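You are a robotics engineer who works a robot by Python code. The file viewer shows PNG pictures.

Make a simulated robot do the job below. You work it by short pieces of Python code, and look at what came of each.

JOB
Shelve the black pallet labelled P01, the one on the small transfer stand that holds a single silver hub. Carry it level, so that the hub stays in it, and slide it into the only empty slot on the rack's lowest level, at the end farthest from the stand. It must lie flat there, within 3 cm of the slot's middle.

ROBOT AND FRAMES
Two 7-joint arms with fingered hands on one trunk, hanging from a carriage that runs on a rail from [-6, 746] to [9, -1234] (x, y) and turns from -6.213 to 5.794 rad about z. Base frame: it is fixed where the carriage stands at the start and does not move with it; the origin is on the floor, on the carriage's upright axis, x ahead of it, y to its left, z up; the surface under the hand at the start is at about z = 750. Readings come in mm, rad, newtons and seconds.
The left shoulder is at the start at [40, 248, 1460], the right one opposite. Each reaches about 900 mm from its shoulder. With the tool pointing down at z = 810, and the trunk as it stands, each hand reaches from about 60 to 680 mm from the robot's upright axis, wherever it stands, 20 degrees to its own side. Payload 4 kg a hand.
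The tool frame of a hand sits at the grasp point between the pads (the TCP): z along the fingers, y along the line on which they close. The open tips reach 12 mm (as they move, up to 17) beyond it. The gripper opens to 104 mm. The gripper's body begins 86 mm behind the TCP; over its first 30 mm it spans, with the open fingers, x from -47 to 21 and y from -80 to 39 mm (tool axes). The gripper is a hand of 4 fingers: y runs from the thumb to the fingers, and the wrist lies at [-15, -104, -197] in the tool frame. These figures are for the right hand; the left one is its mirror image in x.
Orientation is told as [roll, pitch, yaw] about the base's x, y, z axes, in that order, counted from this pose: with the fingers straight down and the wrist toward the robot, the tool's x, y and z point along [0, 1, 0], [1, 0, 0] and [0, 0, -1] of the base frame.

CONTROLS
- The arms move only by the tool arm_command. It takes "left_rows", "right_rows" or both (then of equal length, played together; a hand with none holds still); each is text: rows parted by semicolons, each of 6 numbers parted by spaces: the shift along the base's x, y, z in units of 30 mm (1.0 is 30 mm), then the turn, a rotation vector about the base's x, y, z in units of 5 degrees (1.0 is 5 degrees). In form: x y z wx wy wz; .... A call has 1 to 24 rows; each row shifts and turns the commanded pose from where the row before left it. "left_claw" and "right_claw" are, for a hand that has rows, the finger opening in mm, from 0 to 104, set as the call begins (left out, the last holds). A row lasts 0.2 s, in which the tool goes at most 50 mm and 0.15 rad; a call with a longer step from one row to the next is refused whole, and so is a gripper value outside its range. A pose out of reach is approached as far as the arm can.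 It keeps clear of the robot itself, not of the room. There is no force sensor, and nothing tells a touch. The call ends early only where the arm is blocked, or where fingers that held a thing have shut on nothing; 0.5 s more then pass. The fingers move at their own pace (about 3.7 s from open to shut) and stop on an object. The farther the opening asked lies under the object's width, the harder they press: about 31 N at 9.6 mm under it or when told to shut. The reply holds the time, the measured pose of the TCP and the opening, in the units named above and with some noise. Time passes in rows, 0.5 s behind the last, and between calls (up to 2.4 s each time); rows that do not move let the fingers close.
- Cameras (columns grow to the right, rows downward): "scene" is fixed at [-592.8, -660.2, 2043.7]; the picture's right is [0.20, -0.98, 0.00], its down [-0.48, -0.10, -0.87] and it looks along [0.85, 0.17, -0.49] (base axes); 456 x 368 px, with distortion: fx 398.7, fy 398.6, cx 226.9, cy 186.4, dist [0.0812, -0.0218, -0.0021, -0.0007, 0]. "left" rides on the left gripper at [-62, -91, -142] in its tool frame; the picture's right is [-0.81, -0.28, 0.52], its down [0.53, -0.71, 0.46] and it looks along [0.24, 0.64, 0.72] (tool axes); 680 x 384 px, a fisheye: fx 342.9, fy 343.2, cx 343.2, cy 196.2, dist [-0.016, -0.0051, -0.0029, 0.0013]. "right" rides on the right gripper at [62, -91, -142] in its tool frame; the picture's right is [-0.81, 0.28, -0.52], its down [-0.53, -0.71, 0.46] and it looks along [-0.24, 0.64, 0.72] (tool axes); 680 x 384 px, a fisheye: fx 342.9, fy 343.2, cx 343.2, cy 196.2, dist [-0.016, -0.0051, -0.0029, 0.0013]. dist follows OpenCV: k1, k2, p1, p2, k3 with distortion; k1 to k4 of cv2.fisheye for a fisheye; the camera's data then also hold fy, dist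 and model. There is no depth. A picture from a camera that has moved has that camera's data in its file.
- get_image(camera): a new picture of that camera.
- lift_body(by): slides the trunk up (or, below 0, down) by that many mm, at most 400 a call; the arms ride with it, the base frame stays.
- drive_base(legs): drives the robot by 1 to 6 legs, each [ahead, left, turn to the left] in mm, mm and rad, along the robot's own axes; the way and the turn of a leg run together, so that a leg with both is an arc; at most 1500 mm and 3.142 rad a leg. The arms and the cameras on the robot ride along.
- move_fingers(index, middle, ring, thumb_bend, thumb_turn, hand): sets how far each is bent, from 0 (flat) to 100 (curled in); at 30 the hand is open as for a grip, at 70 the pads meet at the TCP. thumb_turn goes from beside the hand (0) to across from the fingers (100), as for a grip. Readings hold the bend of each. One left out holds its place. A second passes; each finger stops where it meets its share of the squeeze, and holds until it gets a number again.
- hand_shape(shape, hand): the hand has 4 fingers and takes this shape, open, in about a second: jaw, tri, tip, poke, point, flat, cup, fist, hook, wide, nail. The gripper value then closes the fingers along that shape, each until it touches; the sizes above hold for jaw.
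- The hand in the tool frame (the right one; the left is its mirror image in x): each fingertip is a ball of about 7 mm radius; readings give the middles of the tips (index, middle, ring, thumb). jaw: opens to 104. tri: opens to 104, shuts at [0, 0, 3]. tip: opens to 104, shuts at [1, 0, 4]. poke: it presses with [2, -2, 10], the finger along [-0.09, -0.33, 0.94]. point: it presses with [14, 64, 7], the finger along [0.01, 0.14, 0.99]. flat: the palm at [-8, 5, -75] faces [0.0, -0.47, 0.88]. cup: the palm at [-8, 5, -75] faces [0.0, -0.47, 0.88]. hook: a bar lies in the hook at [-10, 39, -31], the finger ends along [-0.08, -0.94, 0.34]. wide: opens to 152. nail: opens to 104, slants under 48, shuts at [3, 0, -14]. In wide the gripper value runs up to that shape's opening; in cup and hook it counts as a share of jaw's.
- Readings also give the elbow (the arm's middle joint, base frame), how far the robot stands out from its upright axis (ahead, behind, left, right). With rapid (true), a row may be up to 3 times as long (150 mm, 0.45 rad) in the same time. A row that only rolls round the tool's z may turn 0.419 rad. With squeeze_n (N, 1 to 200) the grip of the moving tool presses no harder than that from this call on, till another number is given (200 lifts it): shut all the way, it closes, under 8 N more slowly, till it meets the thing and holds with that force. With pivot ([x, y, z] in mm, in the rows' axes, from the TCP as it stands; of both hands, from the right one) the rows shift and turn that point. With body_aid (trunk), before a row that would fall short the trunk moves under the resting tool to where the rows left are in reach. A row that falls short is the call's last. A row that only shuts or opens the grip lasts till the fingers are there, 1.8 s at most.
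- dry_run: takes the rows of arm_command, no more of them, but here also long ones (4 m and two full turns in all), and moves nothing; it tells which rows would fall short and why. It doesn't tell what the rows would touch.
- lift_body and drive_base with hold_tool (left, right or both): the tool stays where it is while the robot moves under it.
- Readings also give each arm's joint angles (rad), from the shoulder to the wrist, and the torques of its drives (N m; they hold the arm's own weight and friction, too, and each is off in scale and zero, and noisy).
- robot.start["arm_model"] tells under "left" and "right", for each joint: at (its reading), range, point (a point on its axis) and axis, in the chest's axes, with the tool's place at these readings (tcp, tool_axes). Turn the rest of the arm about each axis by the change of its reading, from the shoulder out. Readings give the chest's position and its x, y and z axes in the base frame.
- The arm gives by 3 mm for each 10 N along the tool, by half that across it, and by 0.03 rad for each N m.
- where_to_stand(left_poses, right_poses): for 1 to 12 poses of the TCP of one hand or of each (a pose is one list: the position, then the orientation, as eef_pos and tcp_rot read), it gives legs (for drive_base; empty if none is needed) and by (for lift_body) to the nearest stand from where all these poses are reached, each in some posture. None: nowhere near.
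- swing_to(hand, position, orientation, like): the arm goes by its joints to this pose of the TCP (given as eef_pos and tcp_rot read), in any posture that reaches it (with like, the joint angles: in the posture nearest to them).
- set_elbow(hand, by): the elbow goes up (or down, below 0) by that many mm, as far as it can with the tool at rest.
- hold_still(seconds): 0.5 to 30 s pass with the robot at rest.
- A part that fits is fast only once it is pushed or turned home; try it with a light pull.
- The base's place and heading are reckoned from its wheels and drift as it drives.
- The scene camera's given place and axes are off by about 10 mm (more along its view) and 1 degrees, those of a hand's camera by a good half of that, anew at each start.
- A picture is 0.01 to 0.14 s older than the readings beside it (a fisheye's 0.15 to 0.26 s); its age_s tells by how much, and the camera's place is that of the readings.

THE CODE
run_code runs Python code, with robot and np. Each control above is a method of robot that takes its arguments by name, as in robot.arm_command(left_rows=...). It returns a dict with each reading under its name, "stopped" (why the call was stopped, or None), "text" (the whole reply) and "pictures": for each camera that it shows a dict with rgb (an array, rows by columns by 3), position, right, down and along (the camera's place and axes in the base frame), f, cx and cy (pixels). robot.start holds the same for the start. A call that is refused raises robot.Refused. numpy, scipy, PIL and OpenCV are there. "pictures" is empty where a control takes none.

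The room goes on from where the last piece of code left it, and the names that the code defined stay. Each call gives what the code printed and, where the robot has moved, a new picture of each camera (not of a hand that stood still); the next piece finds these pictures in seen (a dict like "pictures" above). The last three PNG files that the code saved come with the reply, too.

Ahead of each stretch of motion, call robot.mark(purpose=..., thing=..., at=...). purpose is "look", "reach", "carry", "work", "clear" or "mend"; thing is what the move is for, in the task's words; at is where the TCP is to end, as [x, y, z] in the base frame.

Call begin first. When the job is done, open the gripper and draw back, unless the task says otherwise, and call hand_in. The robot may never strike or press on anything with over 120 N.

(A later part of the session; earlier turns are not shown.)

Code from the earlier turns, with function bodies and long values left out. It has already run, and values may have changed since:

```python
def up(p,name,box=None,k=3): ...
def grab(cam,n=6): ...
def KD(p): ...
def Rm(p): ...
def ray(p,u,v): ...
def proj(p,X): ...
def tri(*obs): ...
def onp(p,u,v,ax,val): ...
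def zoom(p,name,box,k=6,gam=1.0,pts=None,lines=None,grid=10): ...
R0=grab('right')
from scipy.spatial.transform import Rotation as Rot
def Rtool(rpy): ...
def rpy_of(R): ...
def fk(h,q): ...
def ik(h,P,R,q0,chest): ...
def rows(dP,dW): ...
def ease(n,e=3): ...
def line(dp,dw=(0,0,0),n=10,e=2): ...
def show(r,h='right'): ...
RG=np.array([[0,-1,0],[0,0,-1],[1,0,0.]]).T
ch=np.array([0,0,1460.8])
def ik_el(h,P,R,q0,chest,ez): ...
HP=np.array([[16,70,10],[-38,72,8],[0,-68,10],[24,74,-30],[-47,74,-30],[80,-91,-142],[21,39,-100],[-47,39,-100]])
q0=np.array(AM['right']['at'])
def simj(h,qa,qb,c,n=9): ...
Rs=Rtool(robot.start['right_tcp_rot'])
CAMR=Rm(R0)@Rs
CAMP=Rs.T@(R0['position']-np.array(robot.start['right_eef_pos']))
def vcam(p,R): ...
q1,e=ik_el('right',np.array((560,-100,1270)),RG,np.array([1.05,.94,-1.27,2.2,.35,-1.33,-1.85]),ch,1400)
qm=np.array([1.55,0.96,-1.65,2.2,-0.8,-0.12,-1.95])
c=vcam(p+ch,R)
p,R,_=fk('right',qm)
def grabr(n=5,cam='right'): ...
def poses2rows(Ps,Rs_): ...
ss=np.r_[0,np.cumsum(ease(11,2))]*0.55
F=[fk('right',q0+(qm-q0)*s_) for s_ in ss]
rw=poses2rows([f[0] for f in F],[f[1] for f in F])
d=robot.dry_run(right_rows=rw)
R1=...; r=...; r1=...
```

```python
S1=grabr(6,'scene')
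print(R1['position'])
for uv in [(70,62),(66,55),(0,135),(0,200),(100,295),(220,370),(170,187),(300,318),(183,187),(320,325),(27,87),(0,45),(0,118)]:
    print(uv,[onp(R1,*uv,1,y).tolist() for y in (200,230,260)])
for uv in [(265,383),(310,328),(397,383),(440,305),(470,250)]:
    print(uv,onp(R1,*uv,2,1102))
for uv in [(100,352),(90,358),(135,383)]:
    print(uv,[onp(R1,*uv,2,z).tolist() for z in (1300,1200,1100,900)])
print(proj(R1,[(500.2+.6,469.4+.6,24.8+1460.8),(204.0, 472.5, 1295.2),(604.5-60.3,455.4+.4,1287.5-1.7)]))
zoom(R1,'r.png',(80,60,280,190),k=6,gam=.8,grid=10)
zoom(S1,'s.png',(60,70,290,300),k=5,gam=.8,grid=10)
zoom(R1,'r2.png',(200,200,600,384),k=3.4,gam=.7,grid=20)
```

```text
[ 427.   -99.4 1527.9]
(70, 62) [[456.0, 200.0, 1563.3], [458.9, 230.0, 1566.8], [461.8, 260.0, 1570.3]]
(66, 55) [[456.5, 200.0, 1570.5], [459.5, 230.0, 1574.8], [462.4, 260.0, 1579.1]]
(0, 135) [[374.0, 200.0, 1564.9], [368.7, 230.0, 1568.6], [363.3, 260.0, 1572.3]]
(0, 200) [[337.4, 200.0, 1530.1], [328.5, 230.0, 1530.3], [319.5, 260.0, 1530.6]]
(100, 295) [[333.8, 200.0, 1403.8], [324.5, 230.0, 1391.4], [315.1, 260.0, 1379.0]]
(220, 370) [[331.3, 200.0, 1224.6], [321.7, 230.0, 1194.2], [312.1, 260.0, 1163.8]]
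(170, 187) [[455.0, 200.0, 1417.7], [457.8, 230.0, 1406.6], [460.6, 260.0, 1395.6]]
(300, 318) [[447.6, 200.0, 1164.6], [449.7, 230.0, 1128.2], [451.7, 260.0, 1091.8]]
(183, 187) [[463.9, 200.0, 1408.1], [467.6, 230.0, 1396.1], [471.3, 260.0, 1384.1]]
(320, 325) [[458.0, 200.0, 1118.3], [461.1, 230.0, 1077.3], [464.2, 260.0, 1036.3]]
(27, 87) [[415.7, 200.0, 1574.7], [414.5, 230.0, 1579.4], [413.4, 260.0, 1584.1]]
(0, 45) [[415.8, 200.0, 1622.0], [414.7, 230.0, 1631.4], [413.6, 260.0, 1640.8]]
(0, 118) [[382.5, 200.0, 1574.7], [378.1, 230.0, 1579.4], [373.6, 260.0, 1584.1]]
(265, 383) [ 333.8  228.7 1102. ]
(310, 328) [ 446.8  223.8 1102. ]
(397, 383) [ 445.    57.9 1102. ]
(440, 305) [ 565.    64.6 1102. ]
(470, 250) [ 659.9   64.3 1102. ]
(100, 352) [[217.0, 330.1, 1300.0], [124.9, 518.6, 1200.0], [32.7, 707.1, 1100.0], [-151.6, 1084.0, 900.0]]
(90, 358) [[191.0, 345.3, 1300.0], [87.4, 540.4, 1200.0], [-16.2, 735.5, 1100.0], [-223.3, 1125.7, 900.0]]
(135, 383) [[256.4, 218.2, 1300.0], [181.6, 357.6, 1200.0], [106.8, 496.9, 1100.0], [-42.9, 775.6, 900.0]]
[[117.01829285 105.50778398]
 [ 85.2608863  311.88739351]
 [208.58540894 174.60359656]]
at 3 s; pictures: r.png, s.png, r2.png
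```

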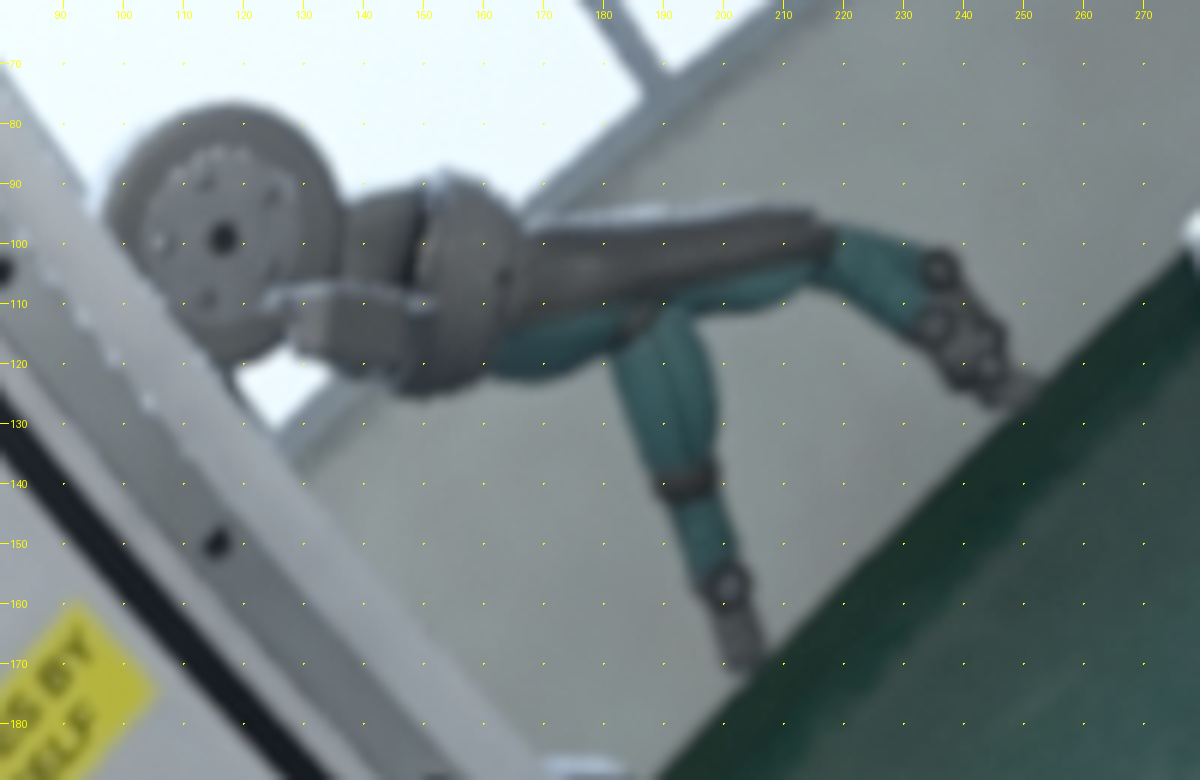

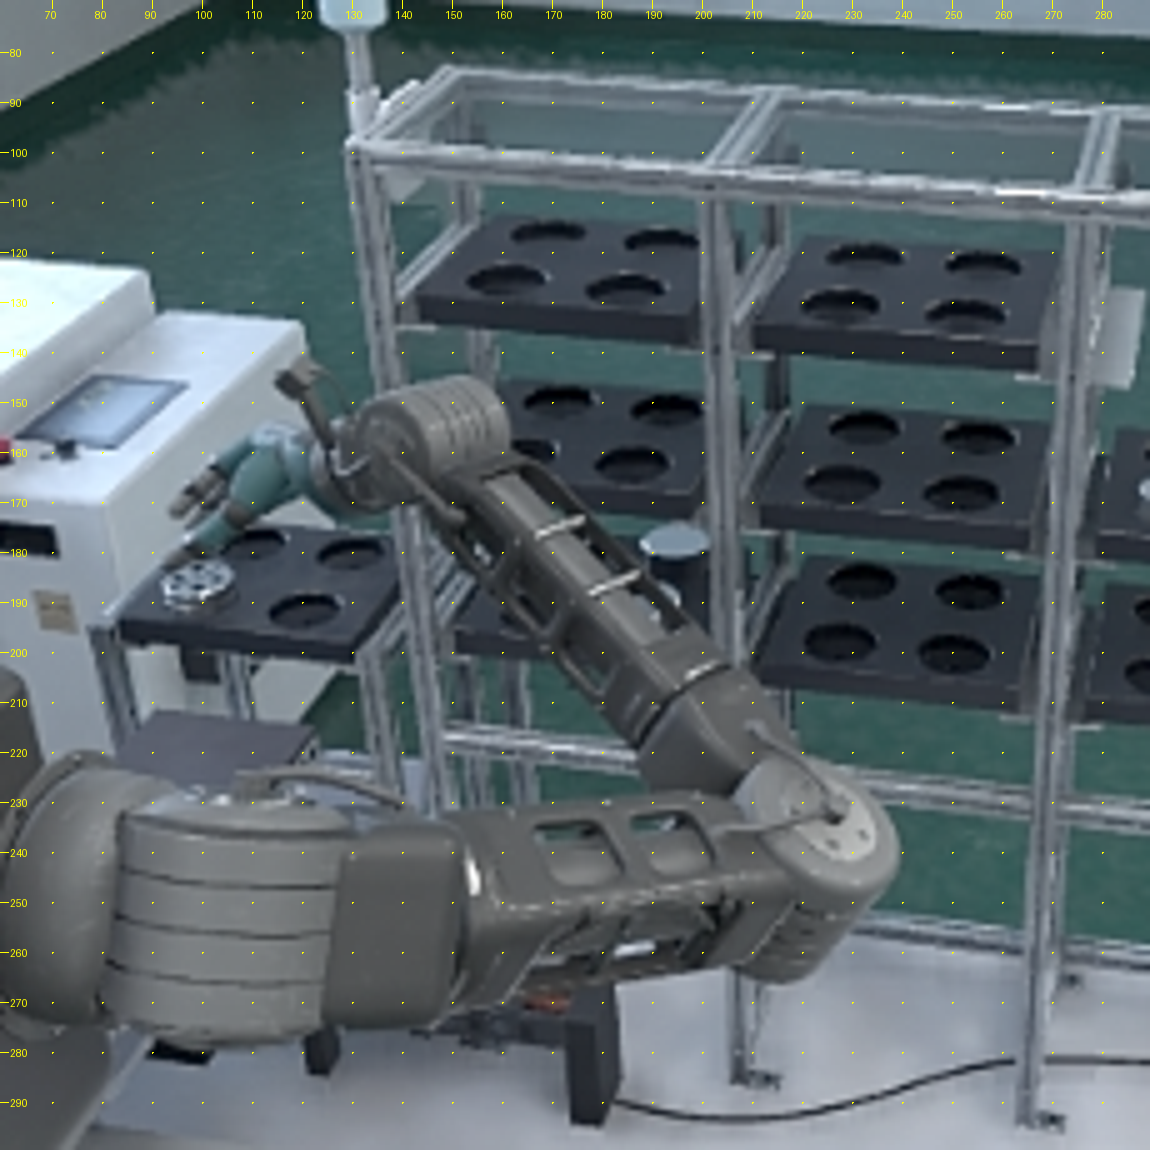

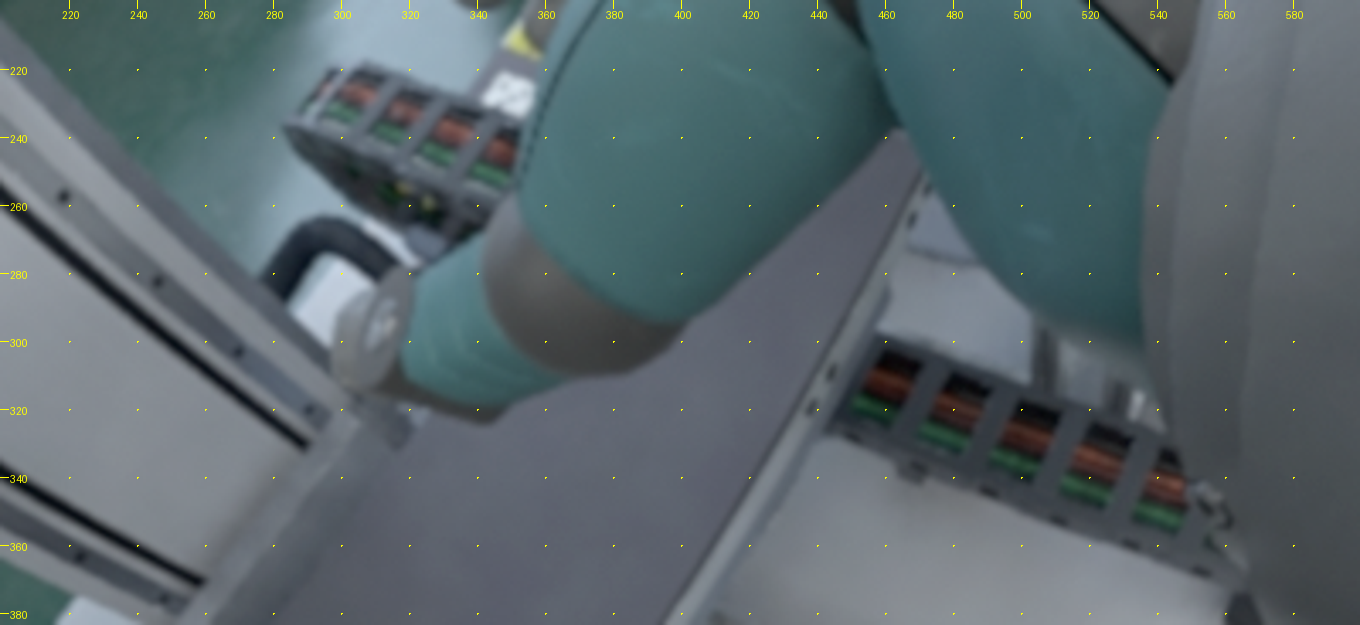

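```python
qc=np.array(r1['right_joint angles'])
for P1 in [(560,-20,1260),(560,40,1250),(540,20,1270)]:
    q1,e=ik_el('right',np.array(P1),RG,np.array([1.05,.94,-1.27,2.2,.35,-1.33,-1.85]),ch,1340); print(q1.round(2))
    simj('right',qc,q1,ch)
```

```text
[ 1.16  0.43 -1.46  2.01  0.28 -1.61 -1.67]
0.0 [ 473.   11. 1395.] max [ 559.   53. 1545.] min [ 406.  -89. 1355.] wrist [ 445. -187. 1497.] el [ 268. -449. 1341.] 0
0.12 [ 445.   62. 1456.] max [ 527.  105. 1564.] min [ 380.  -88. 1411.] wrist [ 442. -160. 1481.] el [ 276. -438. 1340.] 84
0.25 [ 443.   84. 1515.] max [ 526.  131. 1568.] min [ 379.  -95. 1442.] wrist [ 436. -134. 1465.] el [ 284. -426. 1338.] 144
0.38 [ 471.   85. 1552.] max [ 553.  142. 1572.] min [ 410. -101. 1449.] wrist [ 428. -109. 1448.] el [ 292. -414. 1338.] 174
0.5 [ 518.   76. 1552.] max [ 591.  137. 1586.] min [ 463. -105. 1436.] wrist [ 419.  -85. 1432.] el [ 299. -403. 1337.] 176
0.62 [ 567.   62. 1510.] max [ 629.  124. 1559.] min [ 494. -104. 1400.] wrist [ 407.  -62. 1415.] el [ 306. -391. 1337.] 158
0.75 [ 597.   45. 1434.] max [ 648.  103. 1494.] min [ 484. -103. 1342.] wrist [ 393.  -41. 1399.] el [ 312. -379. 1338.] 132
0.88 [ 595.   18. 1343.] max [ 628.   71. 1410.] min [ 456. -101. 1261.] wrist [ 379.  -22. 1382.] el [ 318. -367. 1339.] 80
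1.0 [ 560.  -20. 1260.] max [ 570.   27. 1351.] min [ 418. -100. 1186.] wrist [ 363.   -5. 1364.] el [ 323. -355. 1340.] 0
[ 1.18  0.24 -1.51  1.85  0.27 -1.63 -1.62]
0.0 [ 473.   11. 1395.] max [ 559.   53. 1545.] min [ 406.  -89. 1355.] wrist [ 445. -187. 1497.] el [ 268. -449. 1341.] 0
0.12 [ 448.   69. 1456.] max [ 530.  112. 1563.] min [ 383.  -83. 1410.] wrist [ 446. -154. 1479.] el [ 280. -431. 1338.] 88
0.25 [ 449.   97. 1514.] max [ 532.  145. 1565.] min [ 386.  -83. 1439.] wrist [ 443. -121. 1462.] el [ 292. -413. 1336.] 149
0.38 [ 480.  105. 1549.] max [ 561.  163. 1572.] min [ 420.  -81. 1444.] wrist [ 437.  -88. 1444.] el [ 302. -395. 1334.] 181
0.5 [ 528.  105. 1546.] max [ 600.  168. 1582.] min [ 476.  -76. 1429.] wrist [ 427.  -55. 1427.] el [ 312. -376. 1334.] 186
0.62 [ 576.  102. 1499.] max [ 637.  165. 1549.] min [ 505.  -66. 1391.] wrist [ 415.  -24. 1409.] el [ 320. -356. 1334.] 173
0.75 [ 603.   93. 1421.] max [ 652.  153. 1482.] min [ 491.  -56. 1329.] wrist [ 399.    5. 1391.] el [ 328. -336. 1335.] 145
0.88 [ 597.   74. 1329.] max [ 628.  128. 1397.] min [ 459.  -47. 1247.] wrist [ 382.   31. 1373.] el [ 334. -317. 1337.] 84
1.0 [ 560.   40. 1250.] max [ 570.   87. 1341.] min [ 418.  -40. 1176.] wrist [ 363.   55. 1354.] el [ 339. -297. 1340.] 0
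[ 1.17  0.3  -1.47  1.98  0.28 -1.7  -1.64]
0.0 [ 473.   11. 1395.] max [ 559.   53. 1545.] min [ 406.  -89. 1355.] wrist [ 445. -187. 1497.] el [ 268. -449. 1341.] 0
0.12 [ 444.   68. 1460.] max [ 526.  111. 1566.] min [ 379.  -85. 1415.] wrist [ 442. -155. 1481.] el [ 279. -433. 1339.] 91
0.25 [ 441.   93. 1523.] max [ 524.  141. 1571.] min [ 377.  -88. 1448.] wrist [ 435. -124. 1466.] el [ 289. -418. 1337.] 156
0.38 [ 468.   97. 1562.] max [ 549.  155. 1583.] min [ 407.  -90. 1457.] wrist [ 426.  -93. 1451.] el [ 299. -401. 1335.] 188
0.5 [ 514.   92. 1562.] max [ 586.  155. 1596.] min [ 460.  -87. 1445.] wrist [ 414.  -64. 1436.] el [ 308. -385. 1335.] 190
0.62 [ 561.   85. 1518.] max [ 622.  149. 1566.] min [ 488.  -80. 1409.] wrist [ 399.  -36. 1421.] el [ 316. -368. 1335.] 169
0.75 [ 586.   75. 1440.] max [ 636.  135. 1500.] min [ 473.  -72. 1347.] wrist [ 382.  -10. 1406.] el [ 323. -351. 1336.] 137
0.88 [ 579.   55. 1349.] max [ 611.  109. 1416.] min [ 440.  -65. 1267.] wrist [ 363.   14. 1390.] el [ 330. -333. 1338.] 81
1.0 [ 540.   20. 1270.] max [ 550.   67. 1361.] min [ 398.  -60. 1196.] wrist [ 343.   35. 1374.] el [ 335. -316. 1340.] 0
at 3 s; pictures: none, as the robot has not moved
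```

```python
P1=np.array([550,0,1265.])
q1,e=ik_el('right',P1,RG,np.array([1.05,.94,-1.27,2.2,.35,-1.33,-1.85]),ch,1340)
RG2=Rot.from_euler('y',3,degrees=True).as_matrix()@RG
print(rpy_of(RG2),np.abs(Rtool(rpy_of(RG2))-RG2).max())
r=robot.swing_to(hand='right',position=P1.tolist(),orientation=rpy_of(RG2).tolist(),like=q1.tolist())
show(r); r2=r
R2=grabr(); S2=grabr(6,'scene')
zoom(R2,'r.png',(0,0,680,384),k=2,gam=.8,grid=20)
```

```text
[0.         1.51843645 3.14159265] 1.2246467991473532e-16
stopped None
t 6.7
right_eef_pos [549.5, 0.2, 1264.5]
right_tcp_rot [0.024, 1.516, -3.118]
right_opening 55.7
right_bend [49.0, 49.0, 48.0, 48.0, 100.0]
right_fingertips [[7.0, 33.7, 3.9], [-10.8, 35.1, 4.5], [-26.8, 36.4, -0.1], [0.1, -36.2, 3.0]]
right_joint angles [1.166, 0.361, -1.428, 1.988, 0.346, -1.665, -1.679]
right_joint torques [13.61, -2.61, 9.3, 1.92, -0.91, 0.04, 0.69]
right_elbow [331.3, -335.8, 1341.9]
robot x, y, heading [-2.3, 3.2, 0.002]
chest position [0.6, 0.6, 1460.5]
stands out [681.0, 94.0, 549.0, 396.0]
at 7 s; pictures: scene, right, r.png
```

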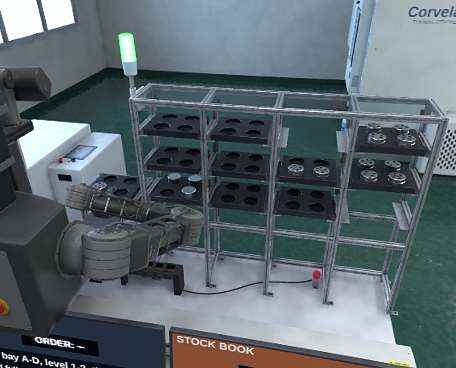

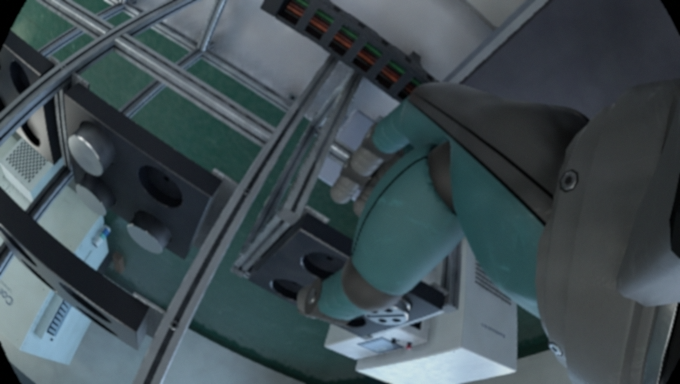

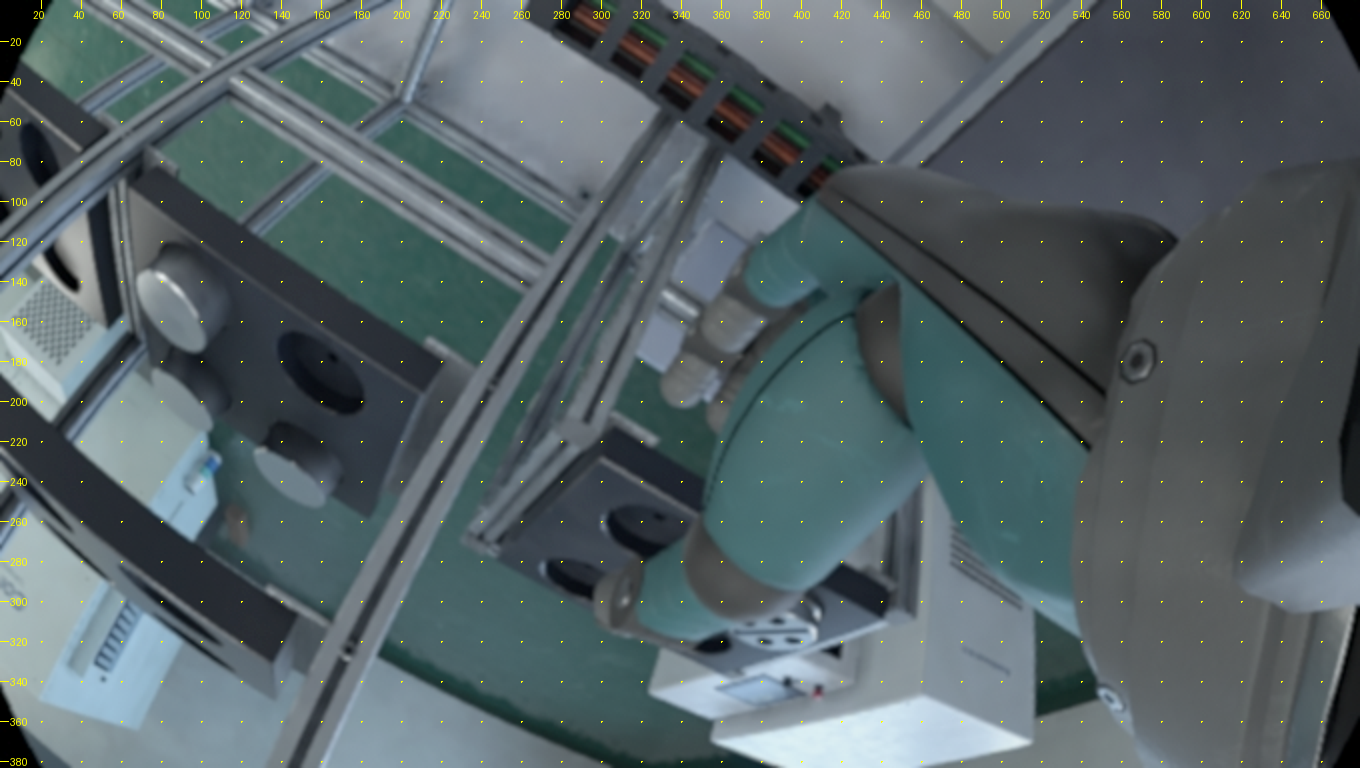

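```python
zoom(R2,'r.png',(220,180,470,370),k=5.5,gam=.6,grid=10)
zoom(R2,'r2.png',(30,20,270,270),k=5.2,gam=.6,grid=10)
zoom(R2,'r3.png',(0,170,220,384),k=5.5,gam=.6,grid=10)
```

```text
at 7 s; pictures: r.png, r2.png, r3.png
```

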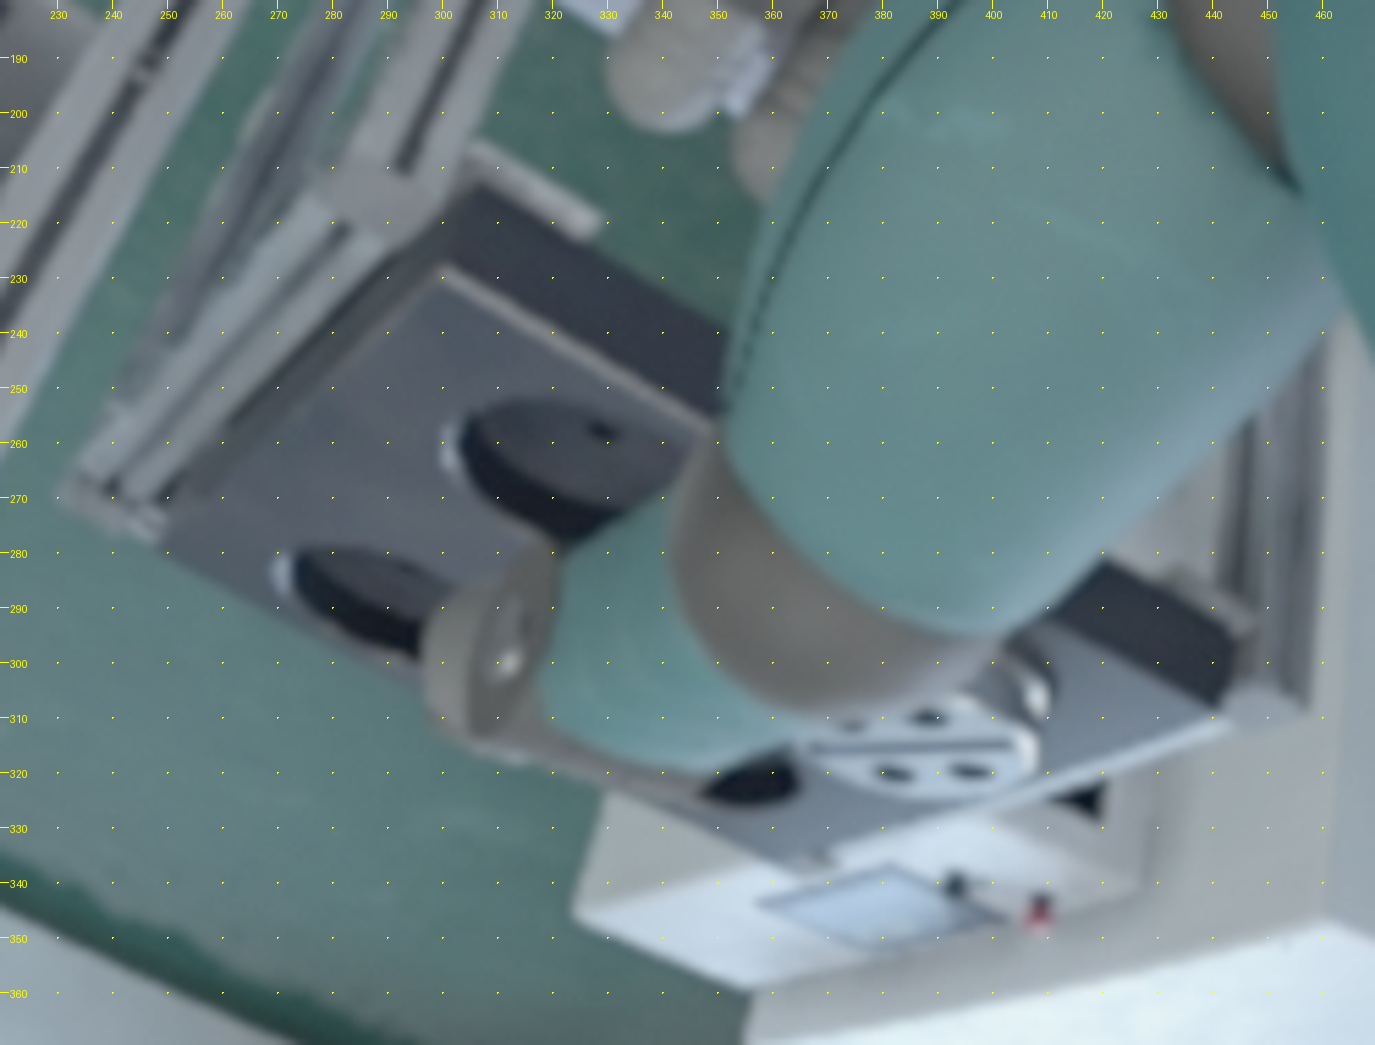

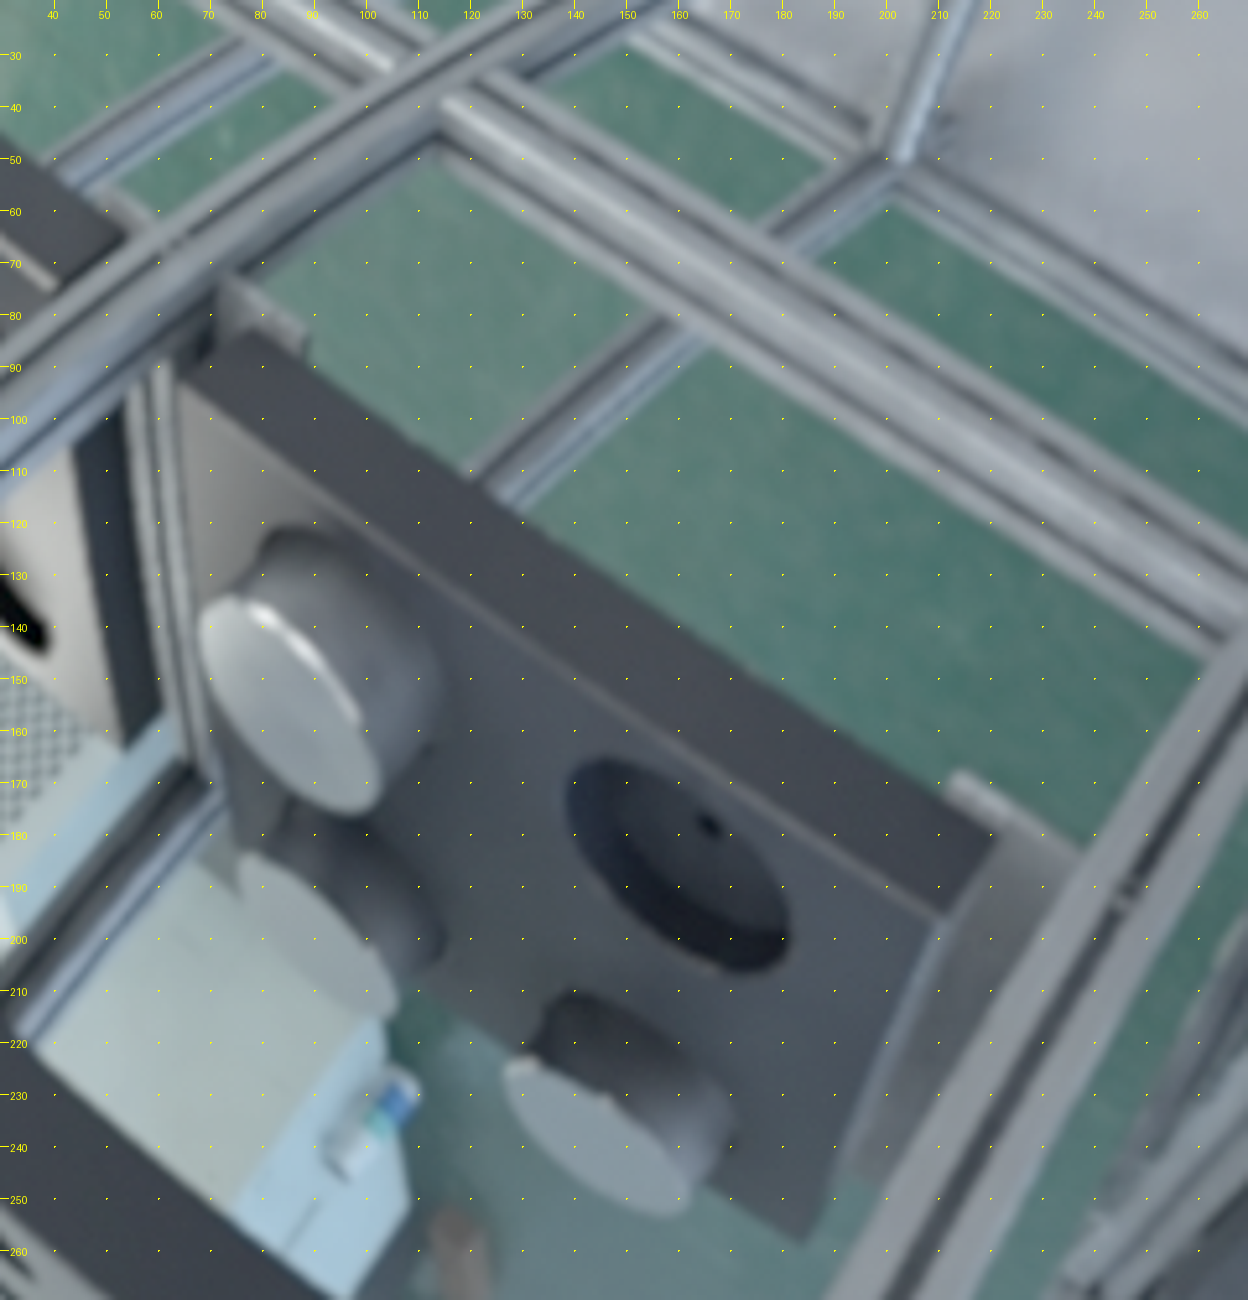

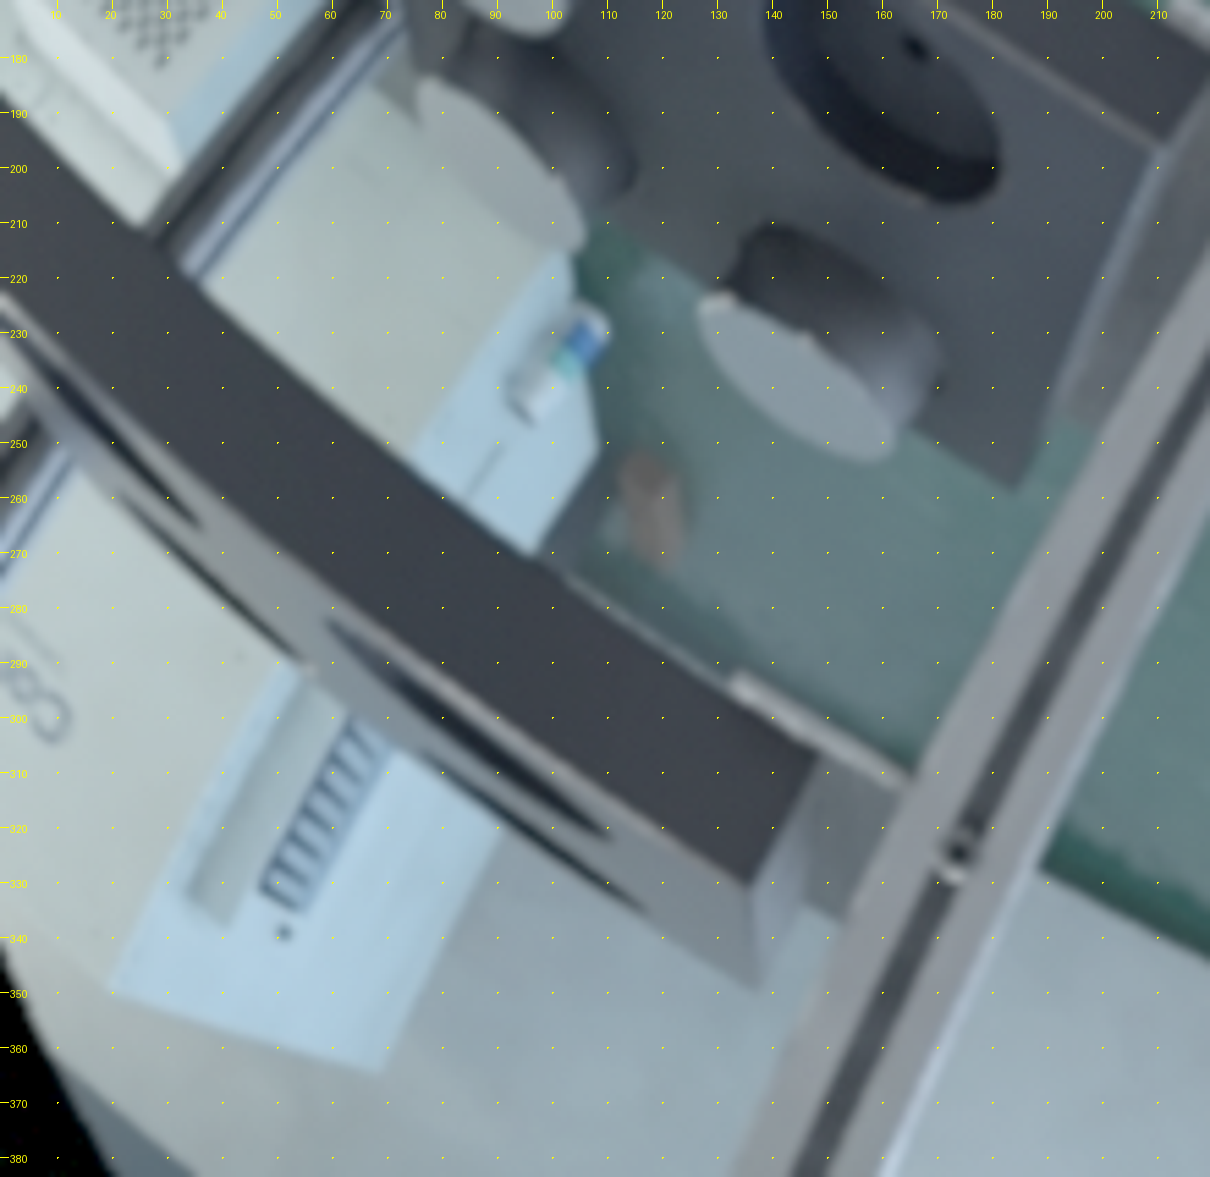

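```python
zoom(S2,'s.png',(125,100,285,245),k=8.5,gam=.7,grid=10)
zoom(S2,'s2.png',(265,115,440,260),k=8,gam=.7,grid=10)
zoom(R0,'r.png',(140,140,350,340),k=6,gam=.6,grid=10)
```

```text
at 7 s; pictures: s.png, s2.png, r.png
```

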